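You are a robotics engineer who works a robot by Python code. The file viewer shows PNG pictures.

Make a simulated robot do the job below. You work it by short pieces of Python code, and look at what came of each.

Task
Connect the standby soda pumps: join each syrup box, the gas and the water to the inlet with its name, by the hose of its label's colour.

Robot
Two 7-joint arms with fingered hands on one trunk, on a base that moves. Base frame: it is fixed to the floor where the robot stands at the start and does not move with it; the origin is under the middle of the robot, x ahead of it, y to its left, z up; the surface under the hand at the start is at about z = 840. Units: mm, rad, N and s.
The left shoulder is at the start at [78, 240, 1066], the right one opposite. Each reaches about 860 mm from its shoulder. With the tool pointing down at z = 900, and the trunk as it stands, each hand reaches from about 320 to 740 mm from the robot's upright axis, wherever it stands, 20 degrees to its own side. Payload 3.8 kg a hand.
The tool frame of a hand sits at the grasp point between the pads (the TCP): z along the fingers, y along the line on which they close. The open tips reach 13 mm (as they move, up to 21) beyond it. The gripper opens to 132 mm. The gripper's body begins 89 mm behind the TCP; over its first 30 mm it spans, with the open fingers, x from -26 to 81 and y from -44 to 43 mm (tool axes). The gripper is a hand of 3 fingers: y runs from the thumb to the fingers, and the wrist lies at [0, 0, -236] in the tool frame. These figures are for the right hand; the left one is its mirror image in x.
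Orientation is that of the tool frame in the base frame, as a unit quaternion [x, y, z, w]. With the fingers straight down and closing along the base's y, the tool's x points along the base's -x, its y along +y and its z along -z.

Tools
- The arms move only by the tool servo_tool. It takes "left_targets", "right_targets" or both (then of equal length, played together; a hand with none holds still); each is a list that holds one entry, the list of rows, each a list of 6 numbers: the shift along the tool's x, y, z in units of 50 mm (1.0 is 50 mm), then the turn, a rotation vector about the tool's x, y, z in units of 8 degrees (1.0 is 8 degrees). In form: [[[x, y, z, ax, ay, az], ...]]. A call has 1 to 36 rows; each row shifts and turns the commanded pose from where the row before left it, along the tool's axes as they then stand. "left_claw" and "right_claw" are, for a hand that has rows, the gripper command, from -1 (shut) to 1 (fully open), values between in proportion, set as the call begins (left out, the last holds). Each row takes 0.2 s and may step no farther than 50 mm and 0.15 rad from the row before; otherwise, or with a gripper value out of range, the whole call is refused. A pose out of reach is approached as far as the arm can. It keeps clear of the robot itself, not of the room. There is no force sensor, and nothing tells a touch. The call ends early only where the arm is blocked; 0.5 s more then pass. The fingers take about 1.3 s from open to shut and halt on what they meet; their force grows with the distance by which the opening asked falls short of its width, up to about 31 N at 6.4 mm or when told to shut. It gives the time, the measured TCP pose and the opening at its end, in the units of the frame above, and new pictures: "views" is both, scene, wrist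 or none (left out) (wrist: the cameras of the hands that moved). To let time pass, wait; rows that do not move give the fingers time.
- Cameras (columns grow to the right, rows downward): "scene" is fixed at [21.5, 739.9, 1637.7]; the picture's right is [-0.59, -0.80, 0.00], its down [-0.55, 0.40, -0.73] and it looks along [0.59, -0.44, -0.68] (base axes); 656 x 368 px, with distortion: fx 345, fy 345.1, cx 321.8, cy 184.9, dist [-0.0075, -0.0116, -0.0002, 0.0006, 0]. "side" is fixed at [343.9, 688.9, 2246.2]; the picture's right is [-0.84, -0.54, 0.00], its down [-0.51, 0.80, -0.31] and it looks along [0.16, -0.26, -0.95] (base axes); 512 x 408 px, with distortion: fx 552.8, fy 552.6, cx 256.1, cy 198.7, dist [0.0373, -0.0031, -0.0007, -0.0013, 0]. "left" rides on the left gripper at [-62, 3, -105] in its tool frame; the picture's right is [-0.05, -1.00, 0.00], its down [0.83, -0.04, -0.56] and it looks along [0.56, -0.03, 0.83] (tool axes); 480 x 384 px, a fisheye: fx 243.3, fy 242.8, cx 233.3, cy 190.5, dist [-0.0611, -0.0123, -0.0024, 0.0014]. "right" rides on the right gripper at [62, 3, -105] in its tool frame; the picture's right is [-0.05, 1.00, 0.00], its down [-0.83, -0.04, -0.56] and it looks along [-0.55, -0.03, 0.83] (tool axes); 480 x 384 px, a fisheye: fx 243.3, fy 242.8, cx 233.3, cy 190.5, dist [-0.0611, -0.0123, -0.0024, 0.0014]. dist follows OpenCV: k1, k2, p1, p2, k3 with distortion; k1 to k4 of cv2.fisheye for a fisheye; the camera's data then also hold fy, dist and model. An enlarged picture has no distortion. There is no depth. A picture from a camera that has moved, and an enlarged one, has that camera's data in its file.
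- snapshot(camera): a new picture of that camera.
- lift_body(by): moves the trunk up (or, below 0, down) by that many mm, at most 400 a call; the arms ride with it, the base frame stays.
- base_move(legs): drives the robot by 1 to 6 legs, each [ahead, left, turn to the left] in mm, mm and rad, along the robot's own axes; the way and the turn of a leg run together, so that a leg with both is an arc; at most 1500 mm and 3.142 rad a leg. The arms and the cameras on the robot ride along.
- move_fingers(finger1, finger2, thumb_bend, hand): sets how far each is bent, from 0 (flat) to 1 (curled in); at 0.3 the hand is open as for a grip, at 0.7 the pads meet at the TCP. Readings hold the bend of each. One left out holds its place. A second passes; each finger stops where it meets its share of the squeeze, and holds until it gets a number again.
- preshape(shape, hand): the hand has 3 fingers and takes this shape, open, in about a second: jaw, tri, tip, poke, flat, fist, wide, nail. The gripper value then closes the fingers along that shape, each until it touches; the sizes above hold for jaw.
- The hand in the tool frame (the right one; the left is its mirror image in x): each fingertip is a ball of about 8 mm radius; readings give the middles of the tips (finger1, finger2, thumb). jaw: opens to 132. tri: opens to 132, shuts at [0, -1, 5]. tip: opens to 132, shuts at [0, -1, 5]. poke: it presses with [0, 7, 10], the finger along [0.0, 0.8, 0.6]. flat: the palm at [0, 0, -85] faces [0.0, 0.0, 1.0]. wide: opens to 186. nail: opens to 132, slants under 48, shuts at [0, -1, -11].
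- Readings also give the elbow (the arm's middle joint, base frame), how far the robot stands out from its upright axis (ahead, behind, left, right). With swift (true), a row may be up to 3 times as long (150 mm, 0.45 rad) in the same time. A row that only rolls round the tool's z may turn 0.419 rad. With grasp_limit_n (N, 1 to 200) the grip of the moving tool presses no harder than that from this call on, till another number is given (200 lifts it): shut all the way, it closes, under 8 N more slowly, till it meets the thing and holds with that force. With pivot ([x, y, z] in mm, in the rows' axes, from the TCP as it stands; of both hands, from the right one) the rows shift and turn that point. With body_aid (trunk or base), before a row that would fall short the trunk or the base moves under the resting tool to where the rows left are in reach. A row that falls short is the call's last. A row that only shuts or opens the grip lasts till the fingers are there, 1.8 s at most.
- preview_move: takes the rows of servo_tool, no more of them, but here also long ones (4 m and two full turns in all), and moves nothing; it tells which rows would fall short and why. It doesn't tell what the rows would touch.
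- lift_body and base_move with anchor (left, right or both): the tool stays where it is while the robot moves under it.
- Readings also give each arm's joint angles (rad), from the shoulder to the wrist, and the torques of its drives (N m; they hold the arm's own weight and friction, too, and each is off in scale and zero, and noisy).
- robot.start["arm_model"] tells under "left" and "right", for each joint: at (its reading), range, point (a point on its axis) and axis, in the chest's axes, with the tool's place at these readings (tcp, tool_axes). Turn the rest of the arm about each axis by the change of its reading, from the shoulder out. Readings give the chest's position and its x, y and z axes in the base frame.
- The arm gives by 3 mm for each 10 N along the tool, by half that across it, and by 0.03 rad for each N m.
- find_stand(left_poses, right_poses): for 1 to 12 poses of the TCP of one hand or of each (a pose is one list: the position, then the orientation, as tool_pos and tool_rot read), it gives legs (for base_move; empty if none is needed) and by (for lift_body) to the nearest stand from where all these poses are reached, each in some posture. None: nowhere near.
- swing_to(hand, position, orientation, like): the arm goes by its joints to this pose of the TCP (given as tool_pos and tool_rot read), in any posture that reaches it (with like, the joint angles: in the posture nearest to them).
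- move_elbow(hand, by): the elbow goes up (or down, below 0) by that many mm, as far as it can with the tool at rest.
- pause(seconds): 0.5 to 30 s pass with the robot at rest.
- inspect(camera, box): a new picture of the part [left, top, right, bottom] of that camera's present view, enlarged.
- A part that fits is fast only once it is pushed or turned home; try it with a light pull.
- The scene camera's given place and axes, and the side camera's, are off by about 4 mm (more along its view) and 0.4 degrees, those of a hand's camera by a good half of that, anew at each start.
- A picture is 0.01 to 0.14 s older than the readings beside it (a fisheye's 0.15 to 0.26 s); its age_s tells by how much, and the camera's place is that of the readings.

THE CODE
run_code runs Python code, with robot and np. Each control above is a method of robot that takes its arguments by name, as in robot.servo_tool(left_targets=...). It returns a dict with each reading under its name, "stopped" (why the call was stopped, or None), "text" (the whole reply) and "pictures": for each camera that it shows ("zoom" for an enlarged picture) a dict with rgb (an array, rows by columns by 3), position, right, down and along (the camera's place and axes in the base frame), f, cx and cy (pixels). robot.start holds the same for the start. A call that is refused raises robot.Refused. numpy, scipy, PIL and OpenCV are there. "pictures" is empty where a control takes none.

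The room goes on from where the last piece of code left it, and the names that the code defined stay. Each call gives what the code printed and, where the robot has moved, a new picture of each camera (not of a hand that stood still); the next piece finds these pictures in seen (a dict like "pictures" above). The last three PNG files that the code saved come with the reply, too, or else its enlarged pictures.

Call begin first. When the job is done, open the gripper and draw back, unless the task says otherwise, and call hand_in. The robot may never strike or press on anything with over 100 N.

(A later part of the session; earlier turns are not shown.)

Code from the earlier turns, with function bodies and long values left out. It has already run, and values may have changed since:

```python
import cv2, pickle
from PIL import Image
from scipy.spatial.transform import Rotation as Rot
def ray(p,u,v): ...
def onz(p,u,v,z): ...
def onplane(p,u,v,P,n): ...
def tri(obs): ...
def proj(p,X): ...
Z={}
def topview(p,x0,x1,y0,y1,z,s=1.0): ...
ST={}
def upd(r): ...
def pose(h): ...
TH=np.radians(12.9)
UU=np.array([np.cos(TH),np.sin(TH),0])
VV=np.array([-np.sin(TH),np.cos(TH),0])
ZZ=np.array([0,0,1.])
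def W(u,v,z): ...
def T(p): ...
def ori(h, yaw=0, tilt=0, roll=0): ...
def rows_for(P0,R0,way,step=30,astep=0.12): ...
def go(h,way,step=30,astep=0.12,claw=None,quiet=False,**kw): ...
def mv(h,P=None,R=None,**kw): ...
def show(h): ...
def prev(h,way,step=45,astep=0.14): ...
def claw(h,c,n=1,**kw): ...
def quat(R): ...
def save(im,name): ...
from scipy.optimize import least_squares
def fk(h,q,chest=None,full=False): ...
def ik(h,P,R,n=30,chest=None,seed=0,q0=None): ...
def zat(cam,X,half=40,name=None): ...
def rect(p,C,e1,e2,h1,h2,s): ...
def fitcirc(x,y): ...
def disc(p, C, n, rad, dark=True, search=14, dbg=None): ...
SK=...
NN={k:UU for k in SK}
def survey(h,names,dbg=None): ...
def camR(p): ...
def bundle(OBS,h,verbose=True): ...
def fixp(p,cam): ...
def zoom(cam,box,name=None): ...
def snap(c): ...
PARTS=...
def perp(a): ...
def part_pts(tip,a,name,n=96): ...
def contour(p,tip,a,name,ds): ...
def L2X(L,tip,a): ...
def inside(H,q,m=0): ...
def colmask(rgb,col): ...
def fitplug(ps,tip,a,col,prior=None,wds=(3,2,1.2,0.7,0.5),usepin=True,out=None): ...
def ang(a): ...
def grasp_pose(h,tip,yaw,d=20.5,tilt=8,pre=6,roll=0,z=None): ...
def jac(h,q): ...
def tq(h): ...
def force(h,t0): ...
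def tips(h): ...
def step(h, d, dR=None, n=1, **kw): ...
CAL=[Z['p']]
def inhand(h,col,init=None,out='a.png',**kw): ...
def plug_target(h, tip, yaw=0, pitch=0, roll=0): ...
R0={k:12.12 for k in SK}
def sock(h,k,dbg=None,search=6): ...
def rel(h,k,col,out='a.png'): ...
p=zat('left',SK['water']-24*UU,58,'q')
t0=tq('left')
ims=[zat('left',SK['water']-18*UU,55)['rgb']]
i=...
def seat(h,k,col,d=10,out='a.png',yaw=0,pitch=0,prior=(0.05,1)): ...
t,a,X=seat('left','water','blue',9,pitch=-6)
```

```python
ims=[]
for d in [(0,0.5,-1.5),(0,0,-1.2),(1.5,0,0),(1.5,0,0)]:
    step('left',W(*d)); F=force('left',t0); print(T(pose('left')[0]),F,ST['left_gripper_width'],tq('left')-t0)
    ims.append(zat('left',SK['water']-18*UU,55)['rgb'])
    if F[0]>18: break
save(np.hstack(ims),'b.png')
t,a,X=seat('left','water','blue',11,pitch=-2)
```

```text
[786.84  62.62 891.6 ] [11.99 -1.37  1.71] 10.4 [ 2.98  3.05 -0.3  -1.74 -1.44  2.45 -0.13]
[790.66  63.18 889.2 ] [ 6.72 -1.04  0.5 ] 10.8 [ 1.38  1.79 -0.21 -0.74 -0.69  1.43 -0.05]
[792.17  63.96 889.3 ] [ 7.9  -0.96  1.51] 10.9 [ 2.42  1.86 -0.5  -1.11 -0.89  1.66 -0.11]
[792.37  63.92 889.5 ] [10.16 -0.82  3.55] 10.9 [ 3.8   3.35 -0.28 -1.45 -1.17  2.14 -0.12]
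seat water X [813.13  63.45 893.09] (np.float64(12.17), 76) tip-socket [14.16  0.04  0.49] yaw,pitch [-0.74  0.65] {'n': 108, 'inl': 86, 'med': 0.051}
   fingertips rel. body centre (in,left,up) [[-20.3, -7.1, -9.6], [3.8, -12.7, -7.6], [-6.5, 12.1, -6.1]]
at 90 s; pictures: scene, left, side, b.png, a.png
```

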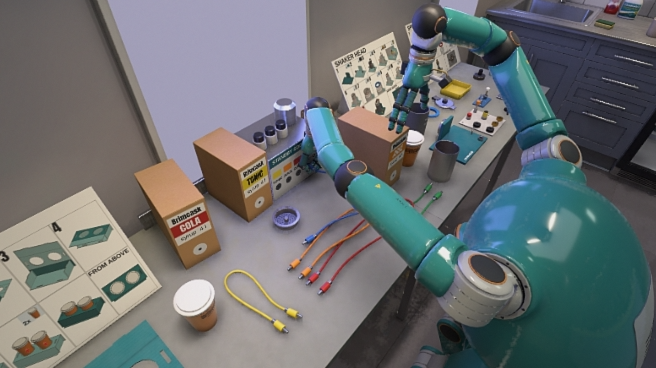

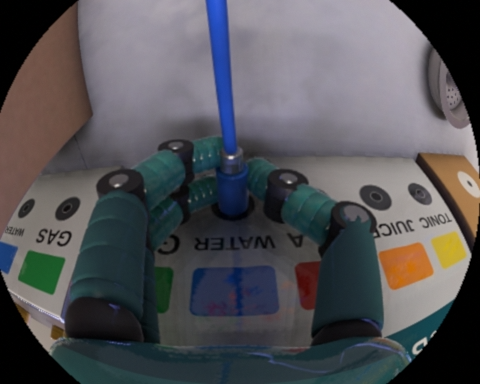

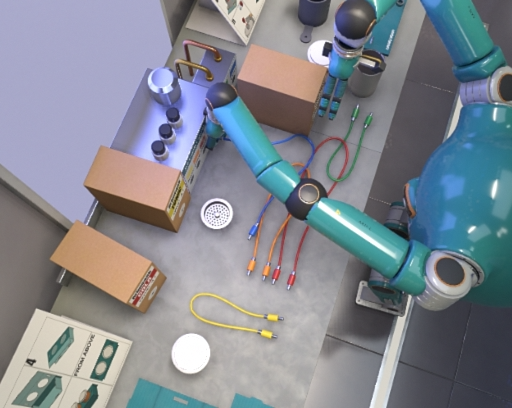

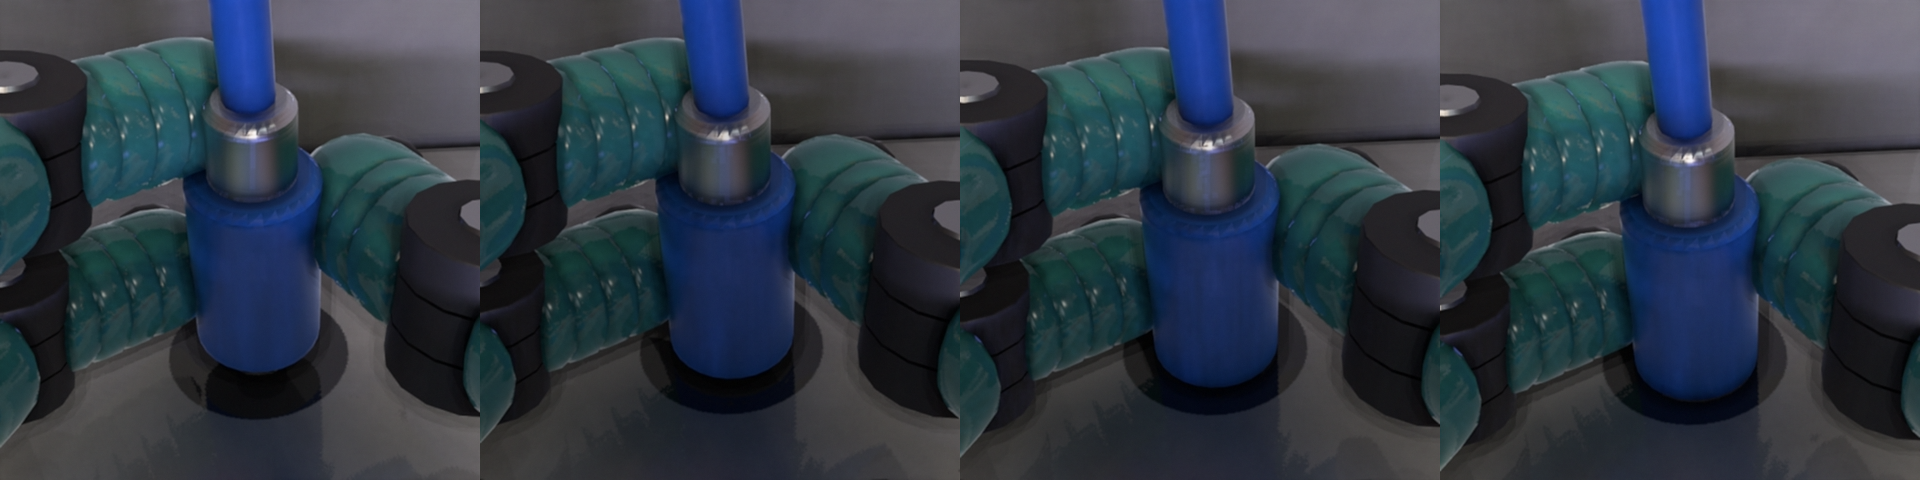

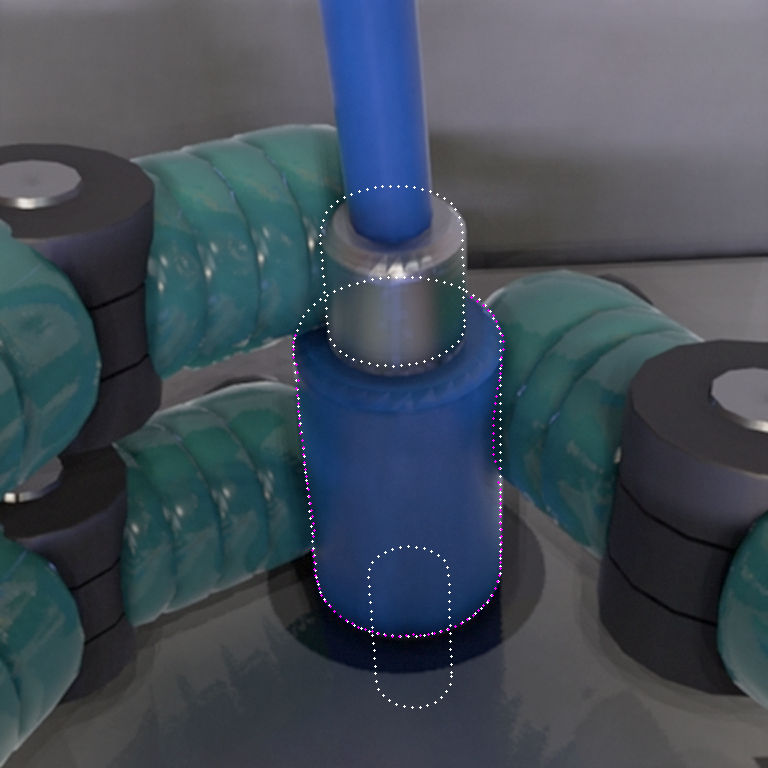

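```python
for d in [(-4,0,0),(-2.5,0,0),(-1.5,0,0),(-1.5,0,0)]:
    step('left',W(*d)); F=force('left',t0); print(T(pose('left')[0]),F,ST['left_gripper_width'])
    if F[0]<-3: break
t,a,X=seat('left','water','blue',13,pitch=-2,out='b.png')
step('left',W(1.5,0,0))
claw('left',-0.58,3)
step('left',W(-12,0,35),n=3)
t,a,X=seat('left','water','blue',13,pitch=0)
```

```text
[791.9   64.13 889.3 ] [3.23 0.1  0.47] 10.9
[790.86  64.06 889.9 ] [-2.27  0.47 -0.61] 10.9
[790.61  64.32 889.8 ] [-4.94  0.95 -0.95] 10.8
seat water X [812.6   63.68 892.17] (np.float64(12.23), 76) tip-socket [14.48  0.05  0.31] yaw,pitch [-0.83  0.9 ] {'n': 107, 'inl': 83, 'med': 0.048}
   fingertips rel. body centre (in,left,up) [[-21.7, -7.5, -7.9], [1.7, -14.4, -6.4], [-8.0, 12.2, -4.6]]
seat water X [812.    63.14 895.6 ] (np.float64(12.29), 89) tip-socket [15.12 -0.16  0.12] yaw,pitch [-1.28  2.94] {'n': 119, 'inl': 116, 'med': 0.046}
   fingertips rel. body centre (in,left,up) [[-36.6, -20.6, 25.1], [-12.6, -22.8, 28.3], [-20.1, 22.6, 28.7]]
at 94 s; pictures: scene, left, side, b.png, a.png
```

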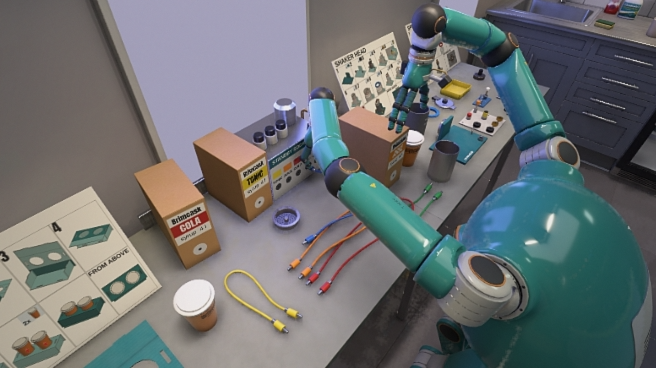

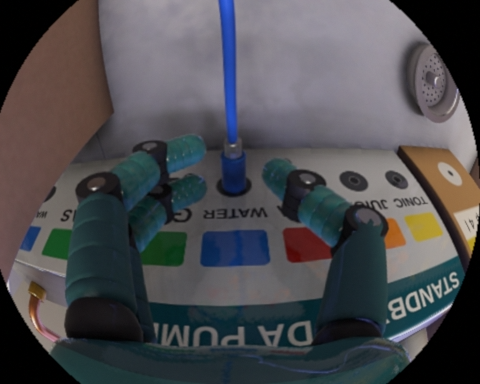

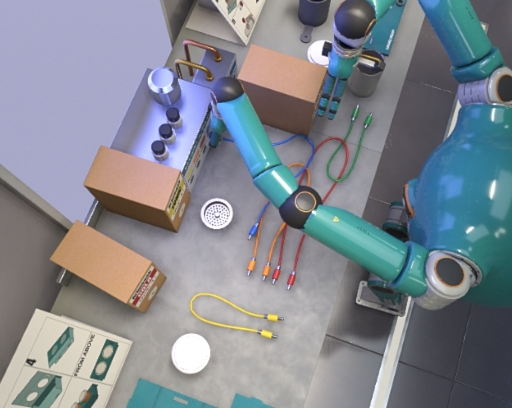

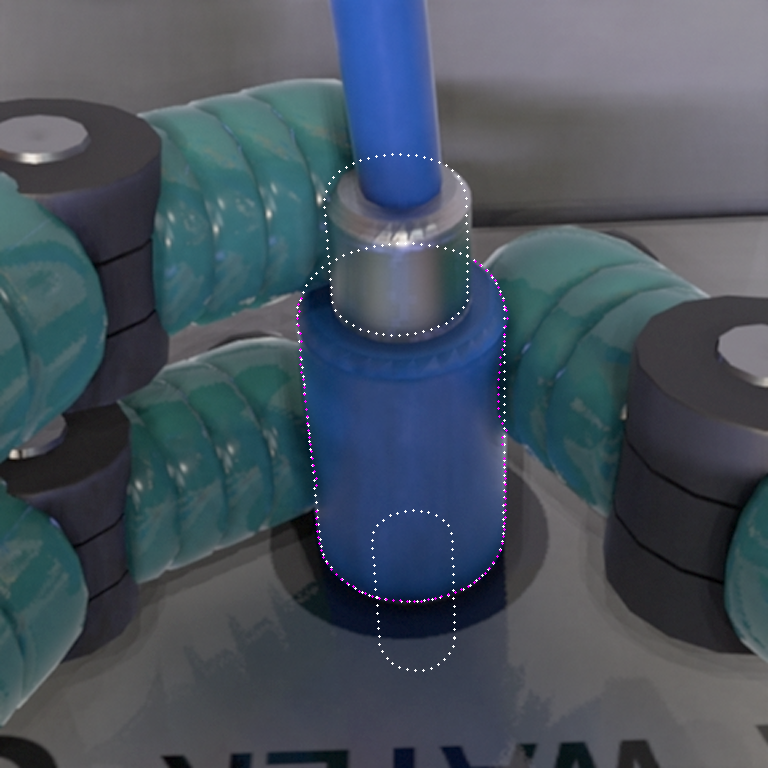

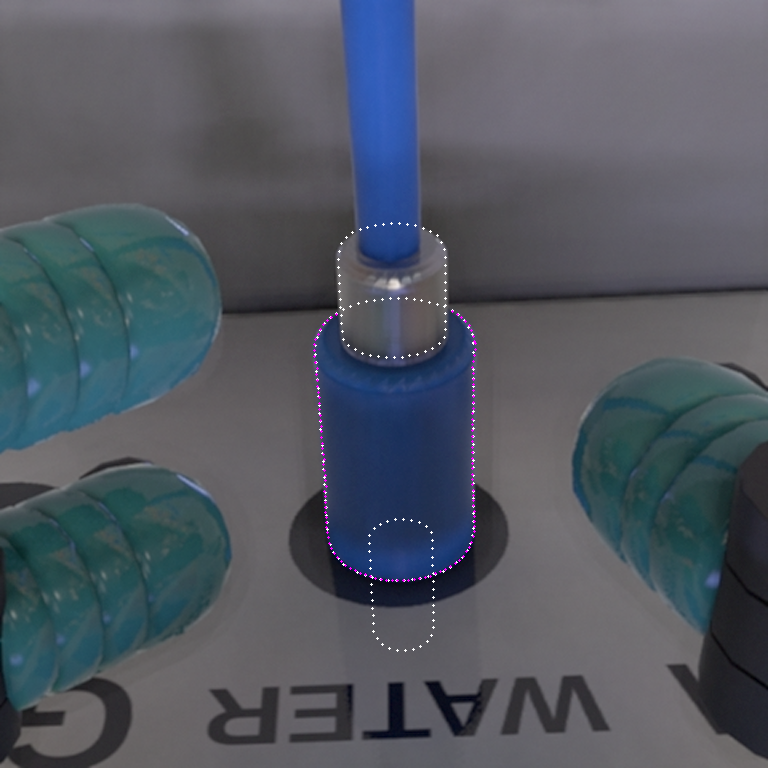

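```python
DIM=dict(Rb=8.0,Lb=26.0,ff=0.7,fr=1.4,Rf=5.2,sf=26.0,Lf=35.6,Rh=3.0,Lp=14.0,Rp=3.5)
def setparts(D):
    def fil(s0,r0,f,sg): return [(s0+sg*f*(1-np.sin(t)),r0-f*(1-np.cos(t))) for t in np.radians([0,30,60,90])]
    PARTS['pin']=fil(14-D['Lp'],D['Rp'],0.8,1)+[(14,D['Rp'])]
    PARTS['body']=fil(14,D['Rb'],D['ff'],1)+fil(14+D['Lb'],D['Rb'],D['fr'],-1)
    PARTS['fer']=[(14+D['sf'],D['Rf'])]+fil(14+D['Lf'],D['Rf'],1.0,-1)
    PARTS['hose']=[(14+D['Lf'],D['Rh']),(14+D['Lf']+5,D['Rh'])]
setparts(DIM)
def edges(p,im,mk,tip,a,wd,parts):
    sc=p['f']/((tip-20*a-p['position'])@p['along'])
    C={k:contour(p,tip,a,k,(0.6 if k in('body','pin') else 0.4)*sc) for k in PARTS}
    rear=(p['position']-(tip-45*a))@a<0; data=[]
    for k in parts:
        if k in('fer','hose') and not rear: continue
        L,nr,H=C[k]; q=proj(p,L2X(L,tip,a)); ok=(q[:,0]>3)&(q[:,1]>3)&(q[:,0]<im.shape[1]-4)&(q[:,1]<im.shape[0]-4)
        if k=='pin': ok&=~inside(C['body'][2],q,0.6*sc)
        elif k=='body': ok&=~inside(C['fer' if rear else 'pin'][2],q,0.5*sc)
        elif k=='fer': ok&=inside(C['body'][2],q,-0.8*sc)
        elif k=='hose': ok&=inside(C['fer'][2],q,-0.6*sc)&(L[:,0]<PARTS['hose'][0][0]+1.5)
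        L,nr,q=L[ok],nr[ok],q[ok]
        if len(L)==0: continue
        w=wd if k!='pin' else min(wd,0.7)
        tt=np.arange(-(w+0.5)*sc,(w+0.5)*sc,0.25); mx=(q[:,:1]+tt*nr[:,:1]).astype(np.float32); my=(q[:,1:]+tt*nr[:,1:]).astype(np.float32)
        pr=cv2.remap(im,mx,my,cv2.INTER_LINEAR); kk=max(3,int(0.4*sc*4))
        if k!='pin':
            ch=pr-pr.mean(2,keepdims=True); g=np.linalg.norm(np.gradient(ch,axis=1),axis=2)+0.25*np.abs(np.gradient(pr.mean(2),axis=1))
            m=cv2.remap(mk,mx,my,cv2.INTER_LINEAR); mi=np.roll(m,kk,1); mo=np.roll(m,-kk,1)
            if k=='fer': mi,mo=mo,mi
            g=g*np.clip(mi-0.7*mo,0,1)
        else: g=np.linalg.norm(np.gradient(pr,axis=1),axis=2)*np.exp(-0.5*(tt/sc/0.6)**2)
        g=cv2.GaussianBlur(g.astype(np.float32),(15,1),2.5); g[:,:kk]=0; g[:,-kk:]=0
        j=g.argmax(1); st=g.max(1); ok=(st>max(0.17,0.2*np.percentile(st,80)))&(j>kk)&(j<len(tt)-kk-1)
        if ok.any(): data.append((p,L[ok],nr[ok],(q+tt[j][:,None]*nr)[ok],sc,k))
    return data
def overlay(p,tip,a,data):
    im=cv2.resize(p['rgb'],None,fx=1.6,fy=1.6,interpolation=cv2.INTER_CUBIC); im=(255*(im/255.)**0.7).astype(np.uint8)
    for k in ['pin','body','fer']:
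        L,nr,H=contour(p,tip,a,k,6)
        for x,y in (proj(p,L2X(L,tip,a))+0.5)*1.6-0.5: cv2.circle(im,(int(round(x)),int(round(y))),1,(255,255,255),-1)
    for pp,L,nr,q,sc,k in data:
        if pp is p:
            for x,y in (q+0.5)*1.6-0.5: cv2.circle(im,(int(round(x)),int(round(y))),1,(255,0,255),-1)
    return im
def prep(p,col): return cv2.GaussianBlur(p['rgb'].astype(np.float32),(0,0),0.8),colmask(p['rgb'],col)
def fitplug(p,tip,a,col,prior=None,wds=(3,2,1.2,0.7,0.5),usepin=True,out=None):
    tip=np.array(tip,float); a=np.array(a,float)/np.linalg.norm(a); tip0,a0=tip.copy(),a.copy(); im,mk=prep(p,col)
    for it,wd in enumerate(wds):
        data=edges(p,im,mk,tip,a,wd,['body','fer','hose']+(['pin'] if usepin and wd<=1.25 else []))
        e1,e2=perp(a); c=tip-27*a; vd=(c-p['position'])/np.linalg.norm(c-p['position'])
        def unp(x):
            aa=a+x[3]*e1+x[4]*e2; aa/=np.linalg.norm(aa); return c+x[:3]+27*aa,aa
        pw=prior or (0.02,0.5)
        if wd>1.5: pw=(max(pw[0],0.3),max(pw[1],8))
        def f(x):
            t,aa=unp(x); r=np.concatenate([((proj(p,L2X(L,t,aa))-q)*nr).sum(1)/sc*(1 if k!='pin' else 0.7) for p,L,nr,q,sc,k in data]+[np.zeros(1)])
            fs=max(0.1,wd/5); r=np.sign(r)*fs*np.sqrt(np.log1p((r/fs)**2))
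            return np.concatenate([r,[((t-27*aa)-(tip0-27*a0))@vd*pw[0],(aa-a0)@e2*pw[1],(aa-a0)@e1*pw[1]*0.3]])
        s=least_squares(f,np.zeros(5),x_scale=[1,1,1,.03,.03],diff_step=None,max_nfev=30); tip,a=unp(s.x)
    if out: save(overlay(p,tip,a,data),out)
    r=s.fun[:-4]
    return tip,a,dict(n=len(r),inl=int((np.abs(r)<0.12).sum()),med=round(float(np.median(np.abs(r))),3) if len(r) else 9)
VIEWS=[(Z['q'],X.copy())]
claw('left',0.2,3)
for (u,v,z,yaw,tilt) in [(765,68,925,-6,8),(770,85,940,-35,0),(745,70,925,0,25)]:
    mv('left',W(u,v,z),ori('left',yaw,tilt))
    o=sock('left','water',search=5); print(T(o[0]),o[1]['r'],o[1]['n'])
    VIEWS.append((zat('left',SK['water']-17*UU,45),o[0]))
ims=[]
for p,X in VIEWS:
    t,a,i=fitplug(p,X+14*UU,UU,'blue',usepin=False,out='a.png'); print(T(t-X),ang(a),i); ims.append(np.array(Image.open('a.png')))
save(np.vstack([np.hstack(ims[:2]),np.hstack(ims[2:])]),'a.png')
```

```text
left uvz [765.38  67.02 926.3 ] zaxis [ 0.14 -0.01 -0.99] w 78.0 q [ 2.16  0.51 -1.34  0.91  1.6  -1.55 -0.81] elb [ 517.99  278.69 1131.6 ]
[812.78  63.49 892.54] 12.191280615575288 88
left uvz [768.25  87.19 940.2 ] zaxis [ 0. -0. -1.] w 77.9 q [ 2.19  0.39 -1.3   0.54  1.64 -1.7  -1.55] elb [ 511.94  235.25 1130.9 ]
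[811.76  63.2  893.83] 12.341510263590749 74
left uvz [745.66  69.18 923.9 ] zaxis [ 0.42 -0.   -0.91] w 78.0 q [ 2.14  0.7  -1.4   1.44  1.35 -1.4  -0.33] elb [ 512.86  336.91 1140.4 ]
[811.99  63.61 892.44] 12.230406630730831 93
[14.33 -0.13 -0.6 ] [-1.28 -1.25] {'n': 187, 'inl': 155, 'med': 0.086}
[14.12 -0.16 -0.41] [-1.29 -1.5 ] {'n': 191, 'inl': 164, 'med': 0.044}
[15.15 -1.12 -1.77] [-1.89 -0.71] {'n': 179, 'inl': 160, 'med': 0.036}
[13.57  0.12  0.52] [-0.79 -0.67] {'n': 193, 'inl': 146, 'med': 0.061}
at 99 s; pictures: scene, left, side, a.png
```

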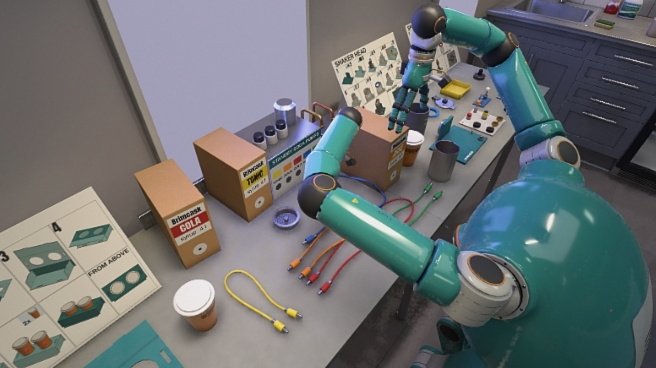

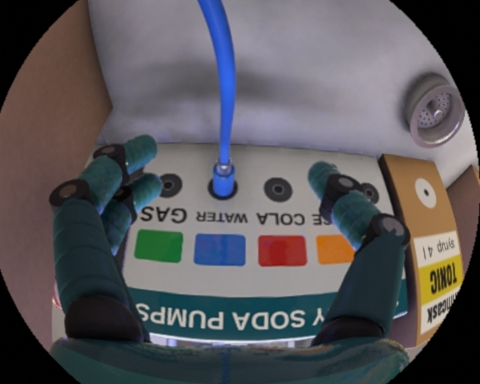

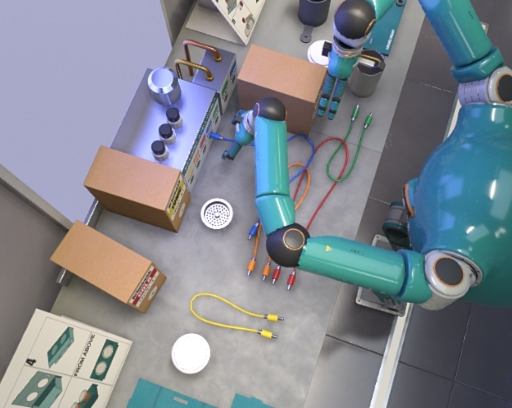

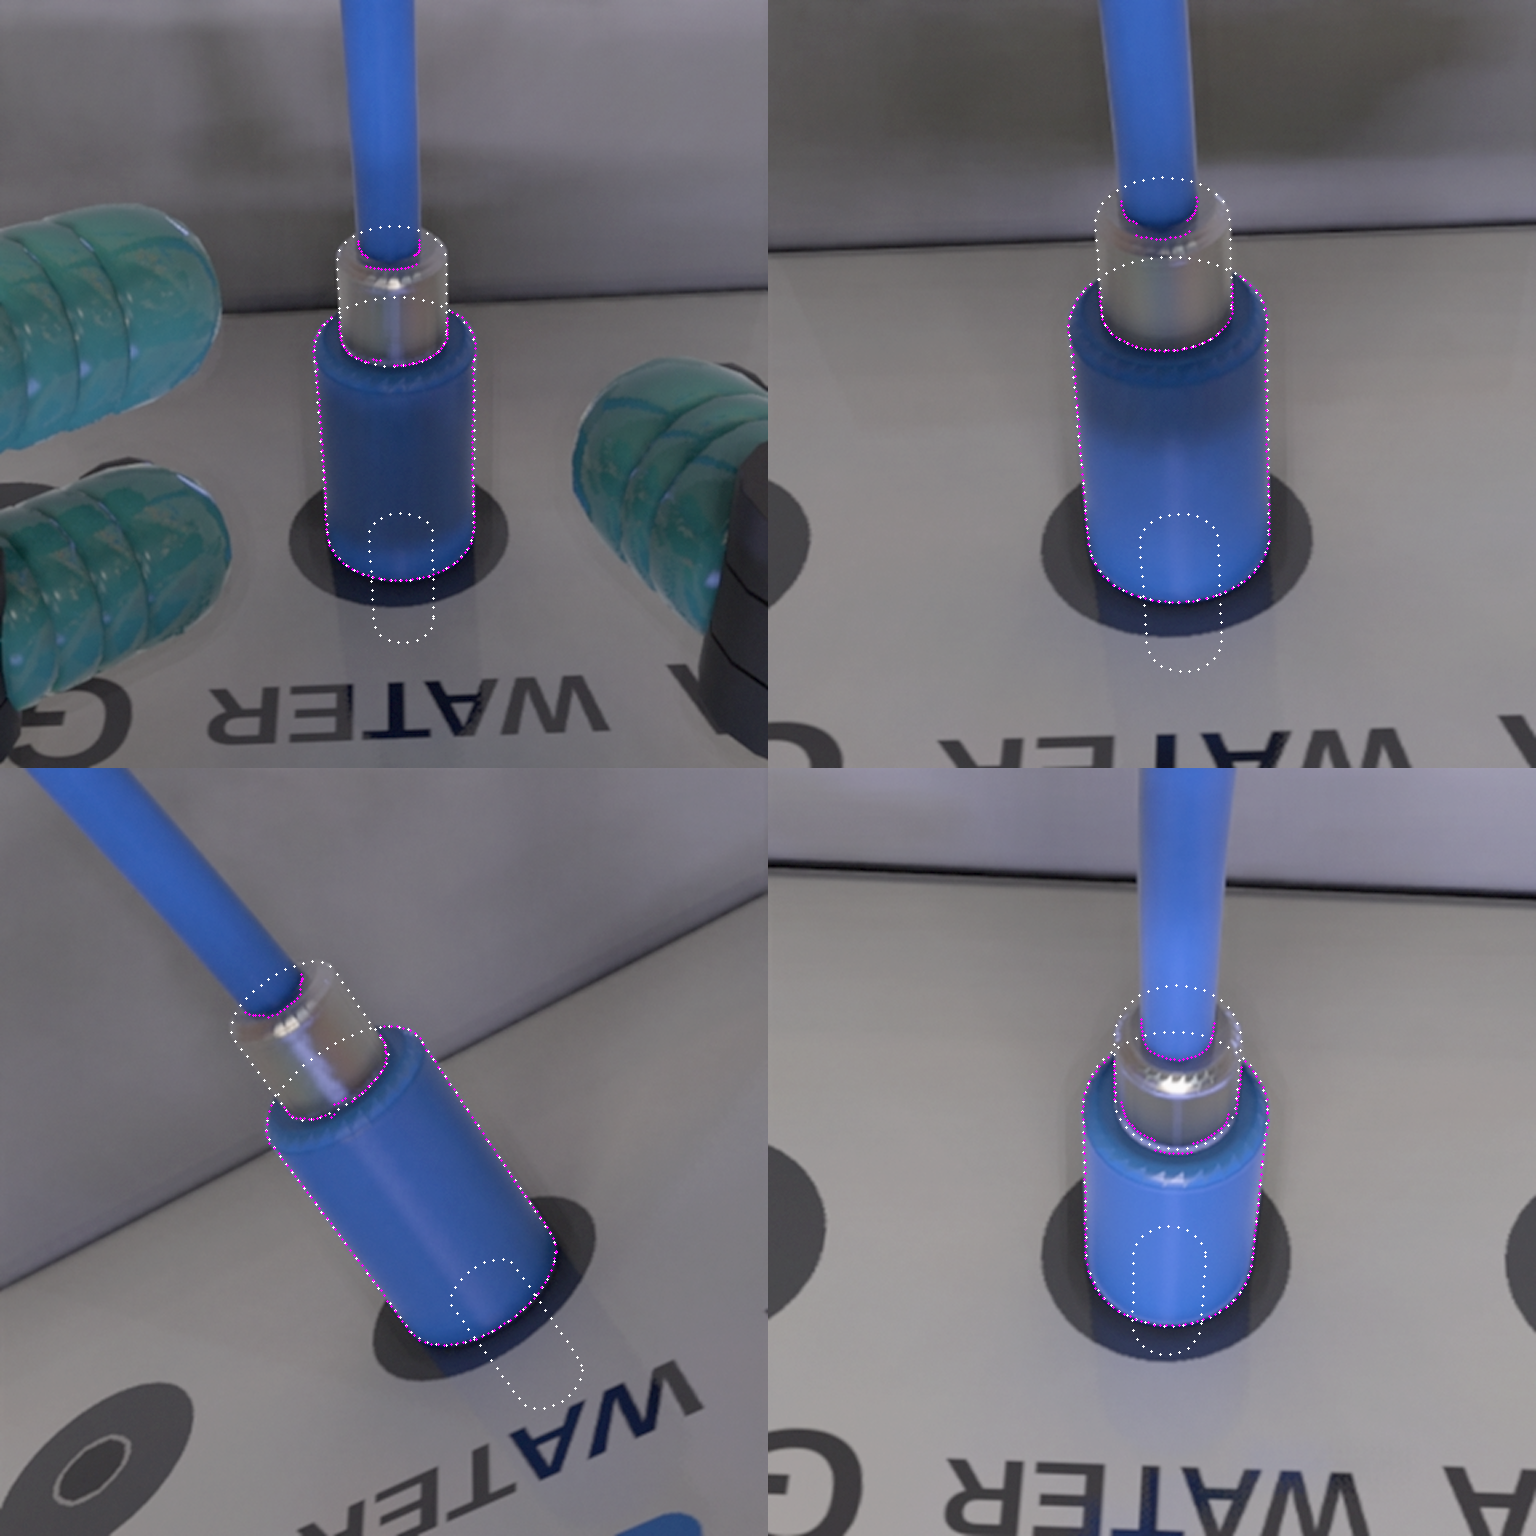

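```python
def sdist(H,q):
    A=H; B=np.roll(H,-1,0); E=B-A; l=np.linalg.norm(E,axis=1); ok=l>1e-6; A,E,l=A[ok],E[ok],l[ok]
    N=np.stack([E[:,1],-E[:,0]],1)/l[:,None]; N*=np.sign(((A-H.mean(0))*N).sum(1))[:,None]
    return ((q[:,None]-A[None])*N[None]).sum(2).max(1)
vs=[]
for p,t0_,a0_,up in [(p,X+14*UU,UU,False) for p,X in VIEWS]+[(CAL[0],W(659.5,381.4,851),VV,True)]:
    t,a,i=fitplug(p,t0_,a0_,'blue',usepin=up); im,mk=prep(p,'blue'); print(ang(a),i)
    vs.append((p,t,ang(a)[0],edges(p,im,mk,t,a,0.6,['body','fer','hose']+(['pin'] if up else []))))
dn=['Lb','ff','fr','Rf','sf','Lf','Rh','Lp']
def f(x):
    D=dict(DIM); D.update(zip(dn,x[:len(dn)])); setparts(D); res=[]
    for i,(p,t,yw,data) in enumerate(vs):
        y=x[len(dn)+4*i:len(dn)+4*i+4]; a=Rot.from_euler('z',TH+np.radians(yw+y[3])).apply([1,0,0])
        for _,L,nr,q,sc,k in data:
            uv=proj(p,part_pts(t+y[:3],a,k,64)[1]); H=uv[cv2.convexHull(uv.astype(np.float32),returnPoints=False)[:,0]]
            res.append(sdist(H,q)/sc)
    res.append((x[:len(dn)]-np.array([DIM[k] for k in dn]))*0.1)
    return np.concatenate(res)
x0=np.concatenate([[DIM[k] for k in dn],np.zeros(4*len(vs))])
def jacn(x): 
    f0=f(x); return np.stack([(f(x+0.02*e)-f0)/0.02 for e in np.eye(len(x))],1)
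s=least_squares(f,x0,jac=jacn,loss='cauchy',f_scale=0.1,max_nfev=12)
print(dict(zip(dn,s.x[:len(dn)].round(2))),s.x[len(dn):].reshape(-1,4),np.median(np.abs(s.fun)))
DIM2=dict(DIM); DIM2.update(zip(dn,s.x[:len(dn)])); setparts(DIM2)
for p,X in VIEWS:
    t,a,i=fitplug(p,X+14*UU,UU,'blue',usepin=False); print(T(t-X),ang(a),i)
t,a,i=fitplug(CAL[0],W(659.5,381.4,851),VV,'blue'); print(T(t),ang(a),i)
go('left',[(W(700,130,1000),ori('left',0,15)),(W(560,330,1080),ori('left',0,10))],claw=1)
```

```text
[-1.28 -1.25] {'n': 187, 'inl': 155, 'med': 0.086}
[-1.29 -1.5 ] {'n': 191, 'inl': 164, 'med': 0.044}
[-1.89 -0.71] {'n': 179, 'inl': 160, 'med': 0.036}
[-0.79 -0.67] {'n': 193, 'inl': 146, 'med': 0.061}
[91.05  3.68] {'n': 208, 'inl': 196, 'med': 0.032}
{'Lb': np.float64(25.97), 'ff': np.float64(0.81), 'fr': np.float64(1.12), 'Rf': np.float64(5.29), 'sf': np.float64(25.91), 'Lf': np.float64(35.18), 'Rh': np.float64(2.78), 'Lp': np.float64(15.45)} [[ 0.49  0.13  0.02  0.07]
 [ 0.82  0.18 -0.14  0.13]
 [-0.06  0.19  0.4   0.37]
 [ 0.51  0.04  0.07 -0.16]
 [ 0.14 -0.45 -0.78 -0.1 ]] 0.059327416595815675
[14.92 -0.12 -0.7 ] [-1.23 -0.04] {'n': 187, 'inl': 167, 'med': 0.068}
[14.82 -0.16 -0.62] [-1.17 -0.35] {'n': 192, 'inl': 169, 'med': 0.048}
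[15.37 -0.96 -1.35] [-1.31  0.81] {'n': 177, 'inl': 158, 'med': 0.033}
[13.84  0.06  0.33] [-0.93 -1.02] {'n': 185, 'inl': 157, 'med': 0.05}
[659.59 381.71 853.08] [91.13  5.13] {'n': 219, 'inl': 201, 'med': 0.033}
left uvz [ 560.46  329.29 1082.1 ] zaxis [ 0.17  0.   -0.98] w 131.1 q [ 2.22  1.55 -1.1   1.96  1.93 -1.83 -0.58] elb [ 359.19  551.94 1198.5 ]
at 102 s; pictures: scene, left, side
```

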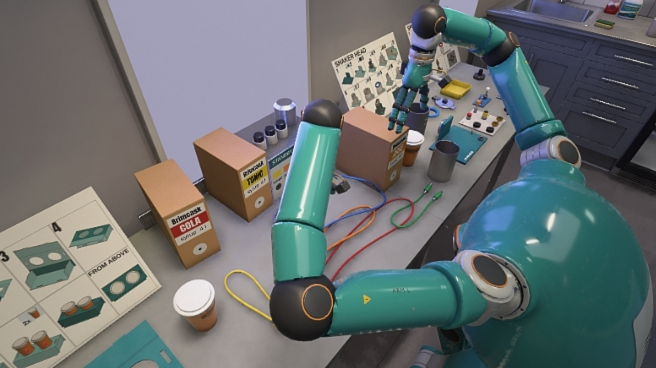

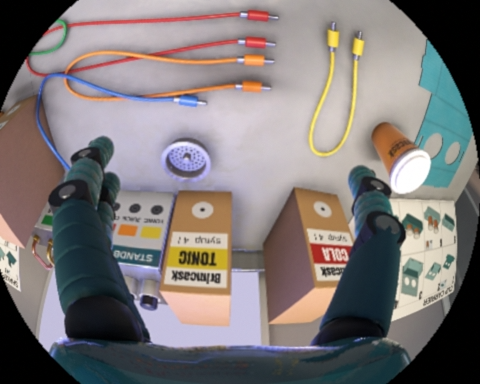

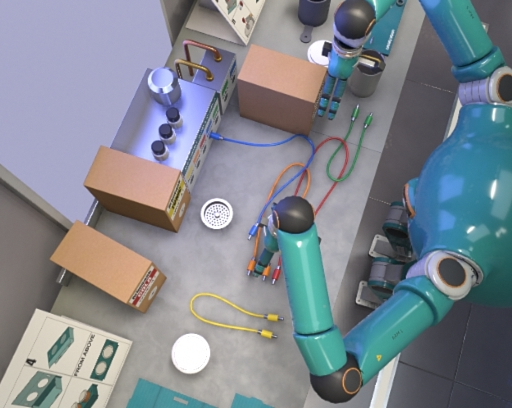

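```python
DIM2.update(Lb=26,ff=0.8,fr=1.15,Rf=5.25,sf=26,Lf=35.3,Rh=2.8,Lp=14.2); setparts(DIM2)
def tv(p,u0,u1,v0,v1,z,s=1.5,grid=50):
    C=W((u0+u1)/2,(v0+v1)/2,z); im=np.ascontiguousarray(rect(p,C,-VV,-UU,(v1-v0)/2,(u1-u0)/2,s)); ov=im.copy()
    for x in range(int(np.ceil(u0/grid))*grid,u1,grid):
        cv2.line(ov,(0,int((u1-x)*s)),(im.shape[1],int((u1-x)*s)),(255,255,255),1)
    for y in range(int(np.ceil(v0/grid))*grid,v1,grid):
        cv2.line(ov,(int((v1-y)*s),0),(int((v1-y)*s),im.shape[0]),(255,255,255),1)
    im=cv2.addWeighted(im,0.7,ov,0.3,0)
    for x in range(int(np.ceil(u0/grid))*grid,u1,grid): cv2.putText(im,str(x),(2,int((u1-x)*s)-2),0,0.45,(255,255,0),1)
    for y in range(int(np.ceil(v0/grid))*grid,v1,grid): cv2.putText(im,str(y),(int((v1-y)*s)+2,12),0,0.45,(255,255,0),1)
    return im
pr=snap('right')
save(tv(pr,300,860,-400,400,846),'a.png')
ps=zoom('side',[330,100,512,330]); save(ps['rgb'],'b.png')
pc=zoom('scene',[380,170,600,368]); save(pc['rgb'],'c.png')
sd=snap('side'); sc=snap('scene')
print(T(onz(sd,406,190,1000)),T(onz(sd,406,190,900)),T(onz(sd,383,178,842)),T(onz(sd,385,213,500)),T(onz(sd,372,245,30)))
print(tri([(sd,406,190),(sc,459,236)]))
```

```text
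[ 294.39   78.66 1000.  ] [278.77  37.25 900.  ] [336.73   0.74 842.  ] [260.58 -28.06 500.  ] [212.66 -46.01  30.  ]
(array([266.05, 111.5 , 927.01]), [1.4, 1.4])
at 102 s; pictures: a.png, b.png, c.png
```

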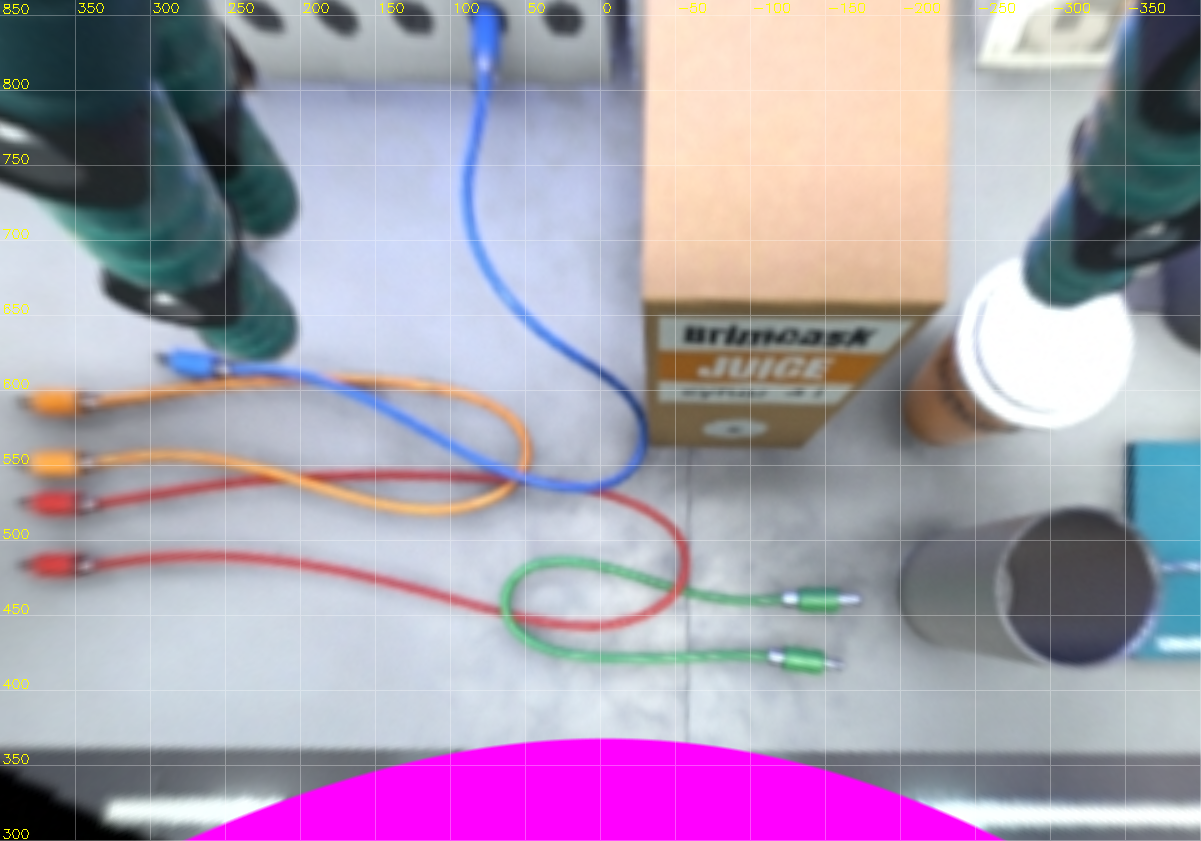

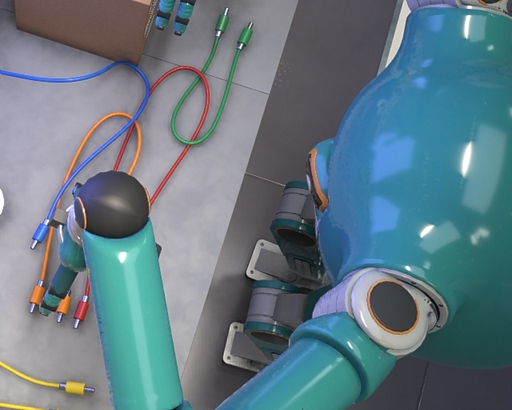

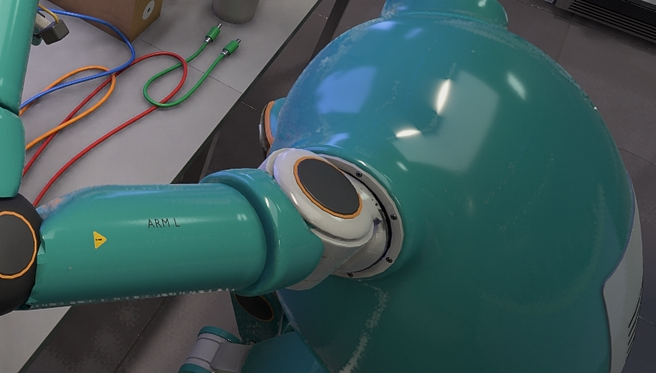

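```python
r=upd(robot.base_move(legs=[[30,0,0]])); print(r['stopped'],T([*ST['robot x, y, heading'][:2],0]),ST['robot x, y, heading'])
go('right',[(W(490,-20,1140),ori('right',0,0)),(W(480,-20,1040),ori('right',0,-5))])
p=zat('right',W(470,-10,846),110,'g'); save(cv2.resize(p['rgb'],None,fx=2,fy=2),'a.png')
p=zat('right',W(470,-55,846),40,'g1')['rgb']; q=zat('right',W(450,55,846),40)['rgb']; w=zat('right',W(540,55,846),50)['rgb']
save(np.hstack([p,q,w]),'b.png')
```

```text
None [137.63  65.22   0.  ] [119.6, 94.3, 0.224]
right uvz [ 480.07  -19.47 1039.3 ] zaxis [-0.08 -0.   -1.  ] w 132.0 q [ 2.45  1.1  -1.31  2.09  2.23 -1.62 -0.01] elb [ 473.21 -315.51 1244.1 ]
at 106 s; pictures: scene, right, left, side, a.png, b.png
```

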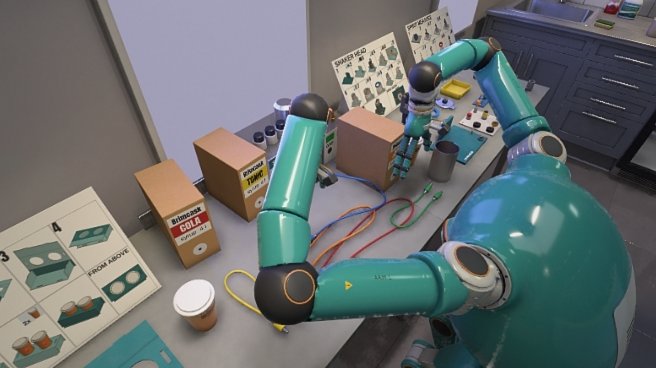

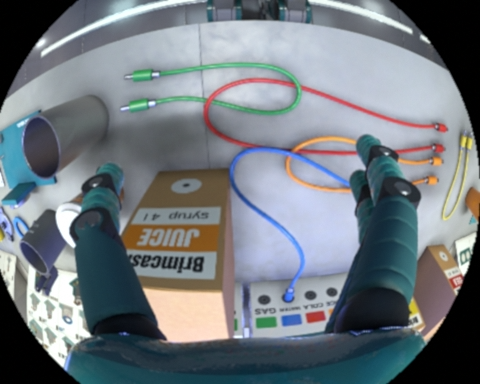

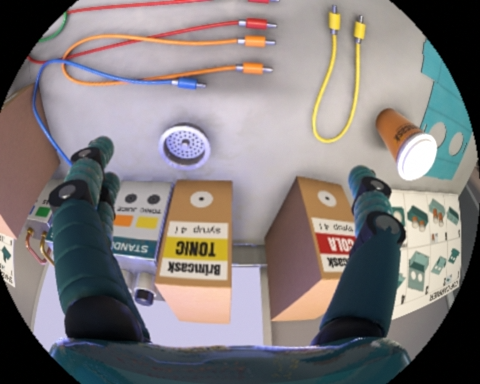

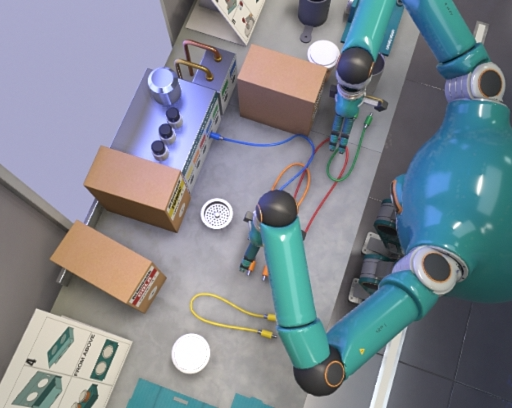

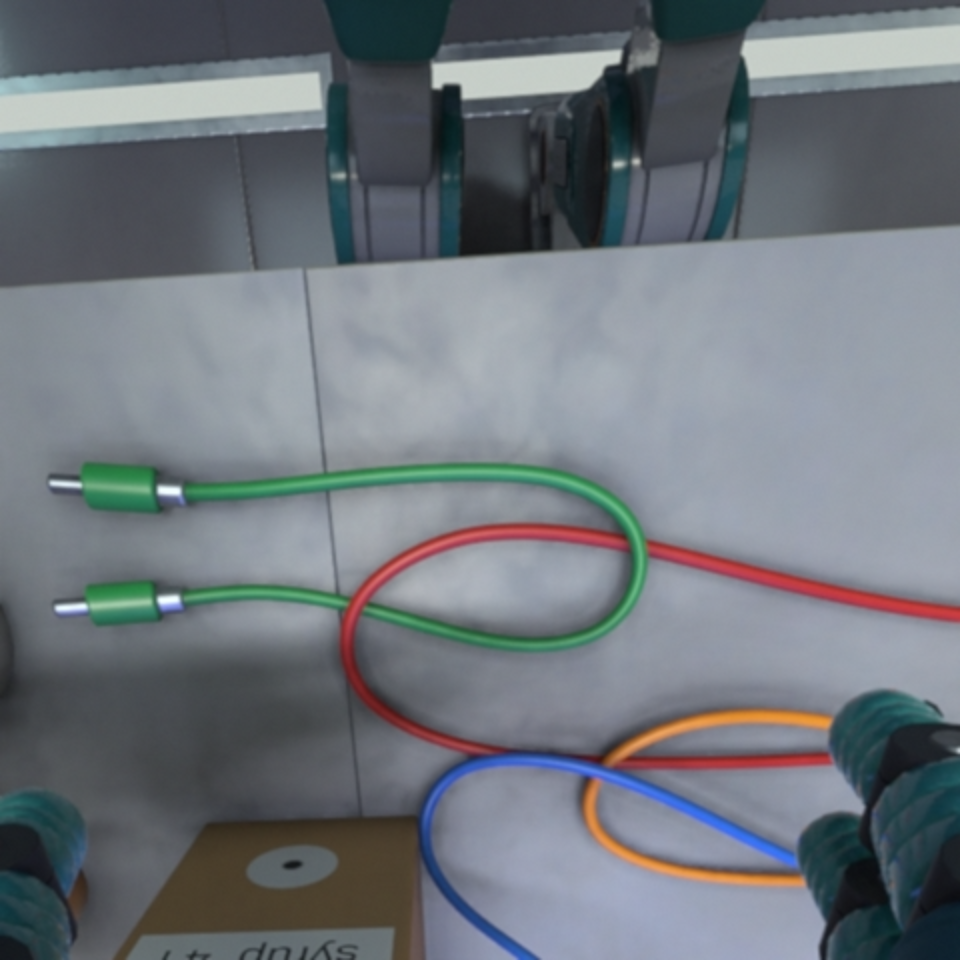

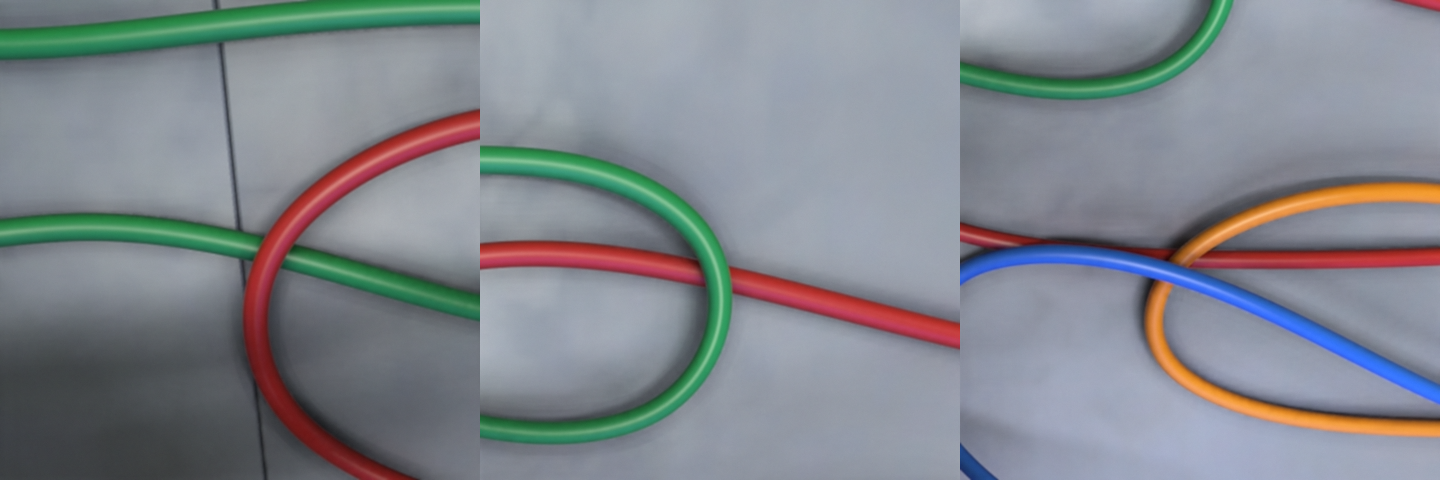

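```python
mv('left',W(540,500,1100),ori('left',0,10))
go('right',[(W(520,80,1090),ori('right',0,10)),(W(660,130,1010),ori('right',0,20))])
OBS=[]; names=['tonic','juice','cola','gas']
for (u,v,z,yaw,tilt,roll) in [(700,130,955,0,35,0),(745,110,950,15,10,0),(735,110,955,40,15,0),(740,150,955,-25,15,10),(720,150,985,0,5,0),(690,80,960,20,35,10),(750,150,935,5,15,-10)]:
    r=mv('right',W(u,v,z),ori('right',yaw,tilt,roll))
    survey('right',names)
xr=bundle(OBS,'right')
```

```text
left uvz [ 537.65  498.45 1100.9 ] zaxis [ 0.17  0.   -0.98] w 131.1 q [ 2.1   1.99 -1.04  1.86  1.95 -1.89 -1.1 ] elb [ 256.74  602.28 1186.8 ]
right uvz [ 661.64  128.74 1008.6 ] zaxis [ 0.34 -0.   -0.94] w 132.0 q [ 2.47  0.6  -1.5   1.54  1.7  -1.48 -0.11] elb [ 517.3  -164.64 1239.3 ]
right uvz [699.33 130.26 954.9 ] zaxis [ 0.58  0.   -0.82] w 132.0 q [ 2.43  0.58 -1.65  1.69  1.35 -1.32  0.13] elb [ 525.32 -155.6  1216.1 ]
tonic [813.5  198.91 889.43] 11.92 120
juice [813.5  154.03 889.18] 11.96 120
cola [813.5  109.2  888.92] 11.99 120
gas [813.5   19.13 888.43] 12.02 120
right uvz [743.67 109.75 950.2 ] zaxis [ 0.16  0.05 -0.99] w 132.0 q [ 2.29  0.52 -1.5   1.11  1.77 -1.45 -0.75] elb [ 535.59 -148.83 1176.1 ]
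tonic [813.5  202.02 883.15] 12.52 120
juice [813.5  155.43 883.38] 12.53 120
cola [813.5  108.97 883.46] 12.51 120
gas no 27
right uvz [735.88 112.45 955.2 ] zaxis [ 0.21  0.17 -0.96] w 132.0 q [ 2.26  0.64 -1.45  1.3   1.74 -1.33 -1.11] elb [ 540.49 -187.91 1176.6 ]
tonic [813.5  201.34 884.02] 12.38 120
juice [813.5  155.07 883.62] 12.42 120
cola [813.5  108.83 883.28] 12.49 120
gas [813.5   15.53 882.48] 12.54 120
right uvz [738.7  148.53 954.  ] zaxis [ 0.3   0.04 -0.95] w 132.0 q [ 2.35  0.47 -1.56  1.19  1.68 -1.35  0.13] elb [ 530.74 -126.99 1188.  ]
tonic [813.5  200.39 890.85] 11.76 79
juice [813.5  155.11 888.16] 12.0 77
cola no 70
gas no 57
right uvz [720.54 149.41 986.  ] zaxis [ 0.08  0.   -1.  ] w 132.0 q [ 2.39  0.35 -1.49  0.85  1.87 -1.61 -0.56] elb [ 522.85  -87.54 1190.1 ]
tonic [813.5  200.44 884.96] 12.39 120
juice [813.5  154.2  884.95] 12.38 120
cola [813.5 108.3 885.1] 12.38 120
gas [813.5   16.34 885.04] 12.36 78
right uvz [689.56  80.9  960.2 ] zaxis [ 0.5   0.33 -0.8 ] w 132.0 q [ 2.27  0.96 -1.53  1.98  1.29 -1.04 -0.2 ] elb [ 511.4  -286.71 1189.3 ]
tonic [813.5  205.1  887.43] 12.35 120
juice [813.5  158.54 887.28] 12.31 120
cola [813.5  112.37 887.17] 12.28 120
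gas [813.5   20.67 887.05] 12.21 92
right uvz [750.7  148.97 935.1 ] zaxis [ 0.26 -0.15 -0.95] w 132.0 q [ 2.35  0.26 -1.6   0.87  1.68 -1.52 -0.59] elb [ 523.6   -64.11 1165.1 ]
tonic [813.5  198.81 887.2 ] 12.15 120
juice [813.5  153.21 886.81] 12.22 120
cola [813.5  107.52 886.45] 12.29 120
gas no 47
c [812.69 104.77 892.98] yaw -0.33912833142352616 sp 44.961217844174215 r 12.029182369237784 dt [-2.3  -3.78 -2.87] dr [-0.22 -0.17 -0.14] rms 0.7477424406610383
[-1.5  -0.34  0.18] [-0.01  0.25  0.09]
[ 0.85  0.43 -0.13] [ 0.35 -0.07 -0.25]
[-0.09 -0.24  0.15] [ 0.   -0.01  0.1 ]
[-0.53 -0.54  1.28] [-0.69 -0.34  0.82]
[ 0.61  0.48 -0.69] [ 0.16  0.03 -0.38]
[ 1.07  0.5  -0.5 ] [-0.21 -0.1  -0.62]
[-0.41 -0.29 -0.28] [0.03 0.13 0.03]
at 120 s; pictures: scene, right, left, side, 468_zoom.png, 471_zoom.png, 474_zoom.png
```

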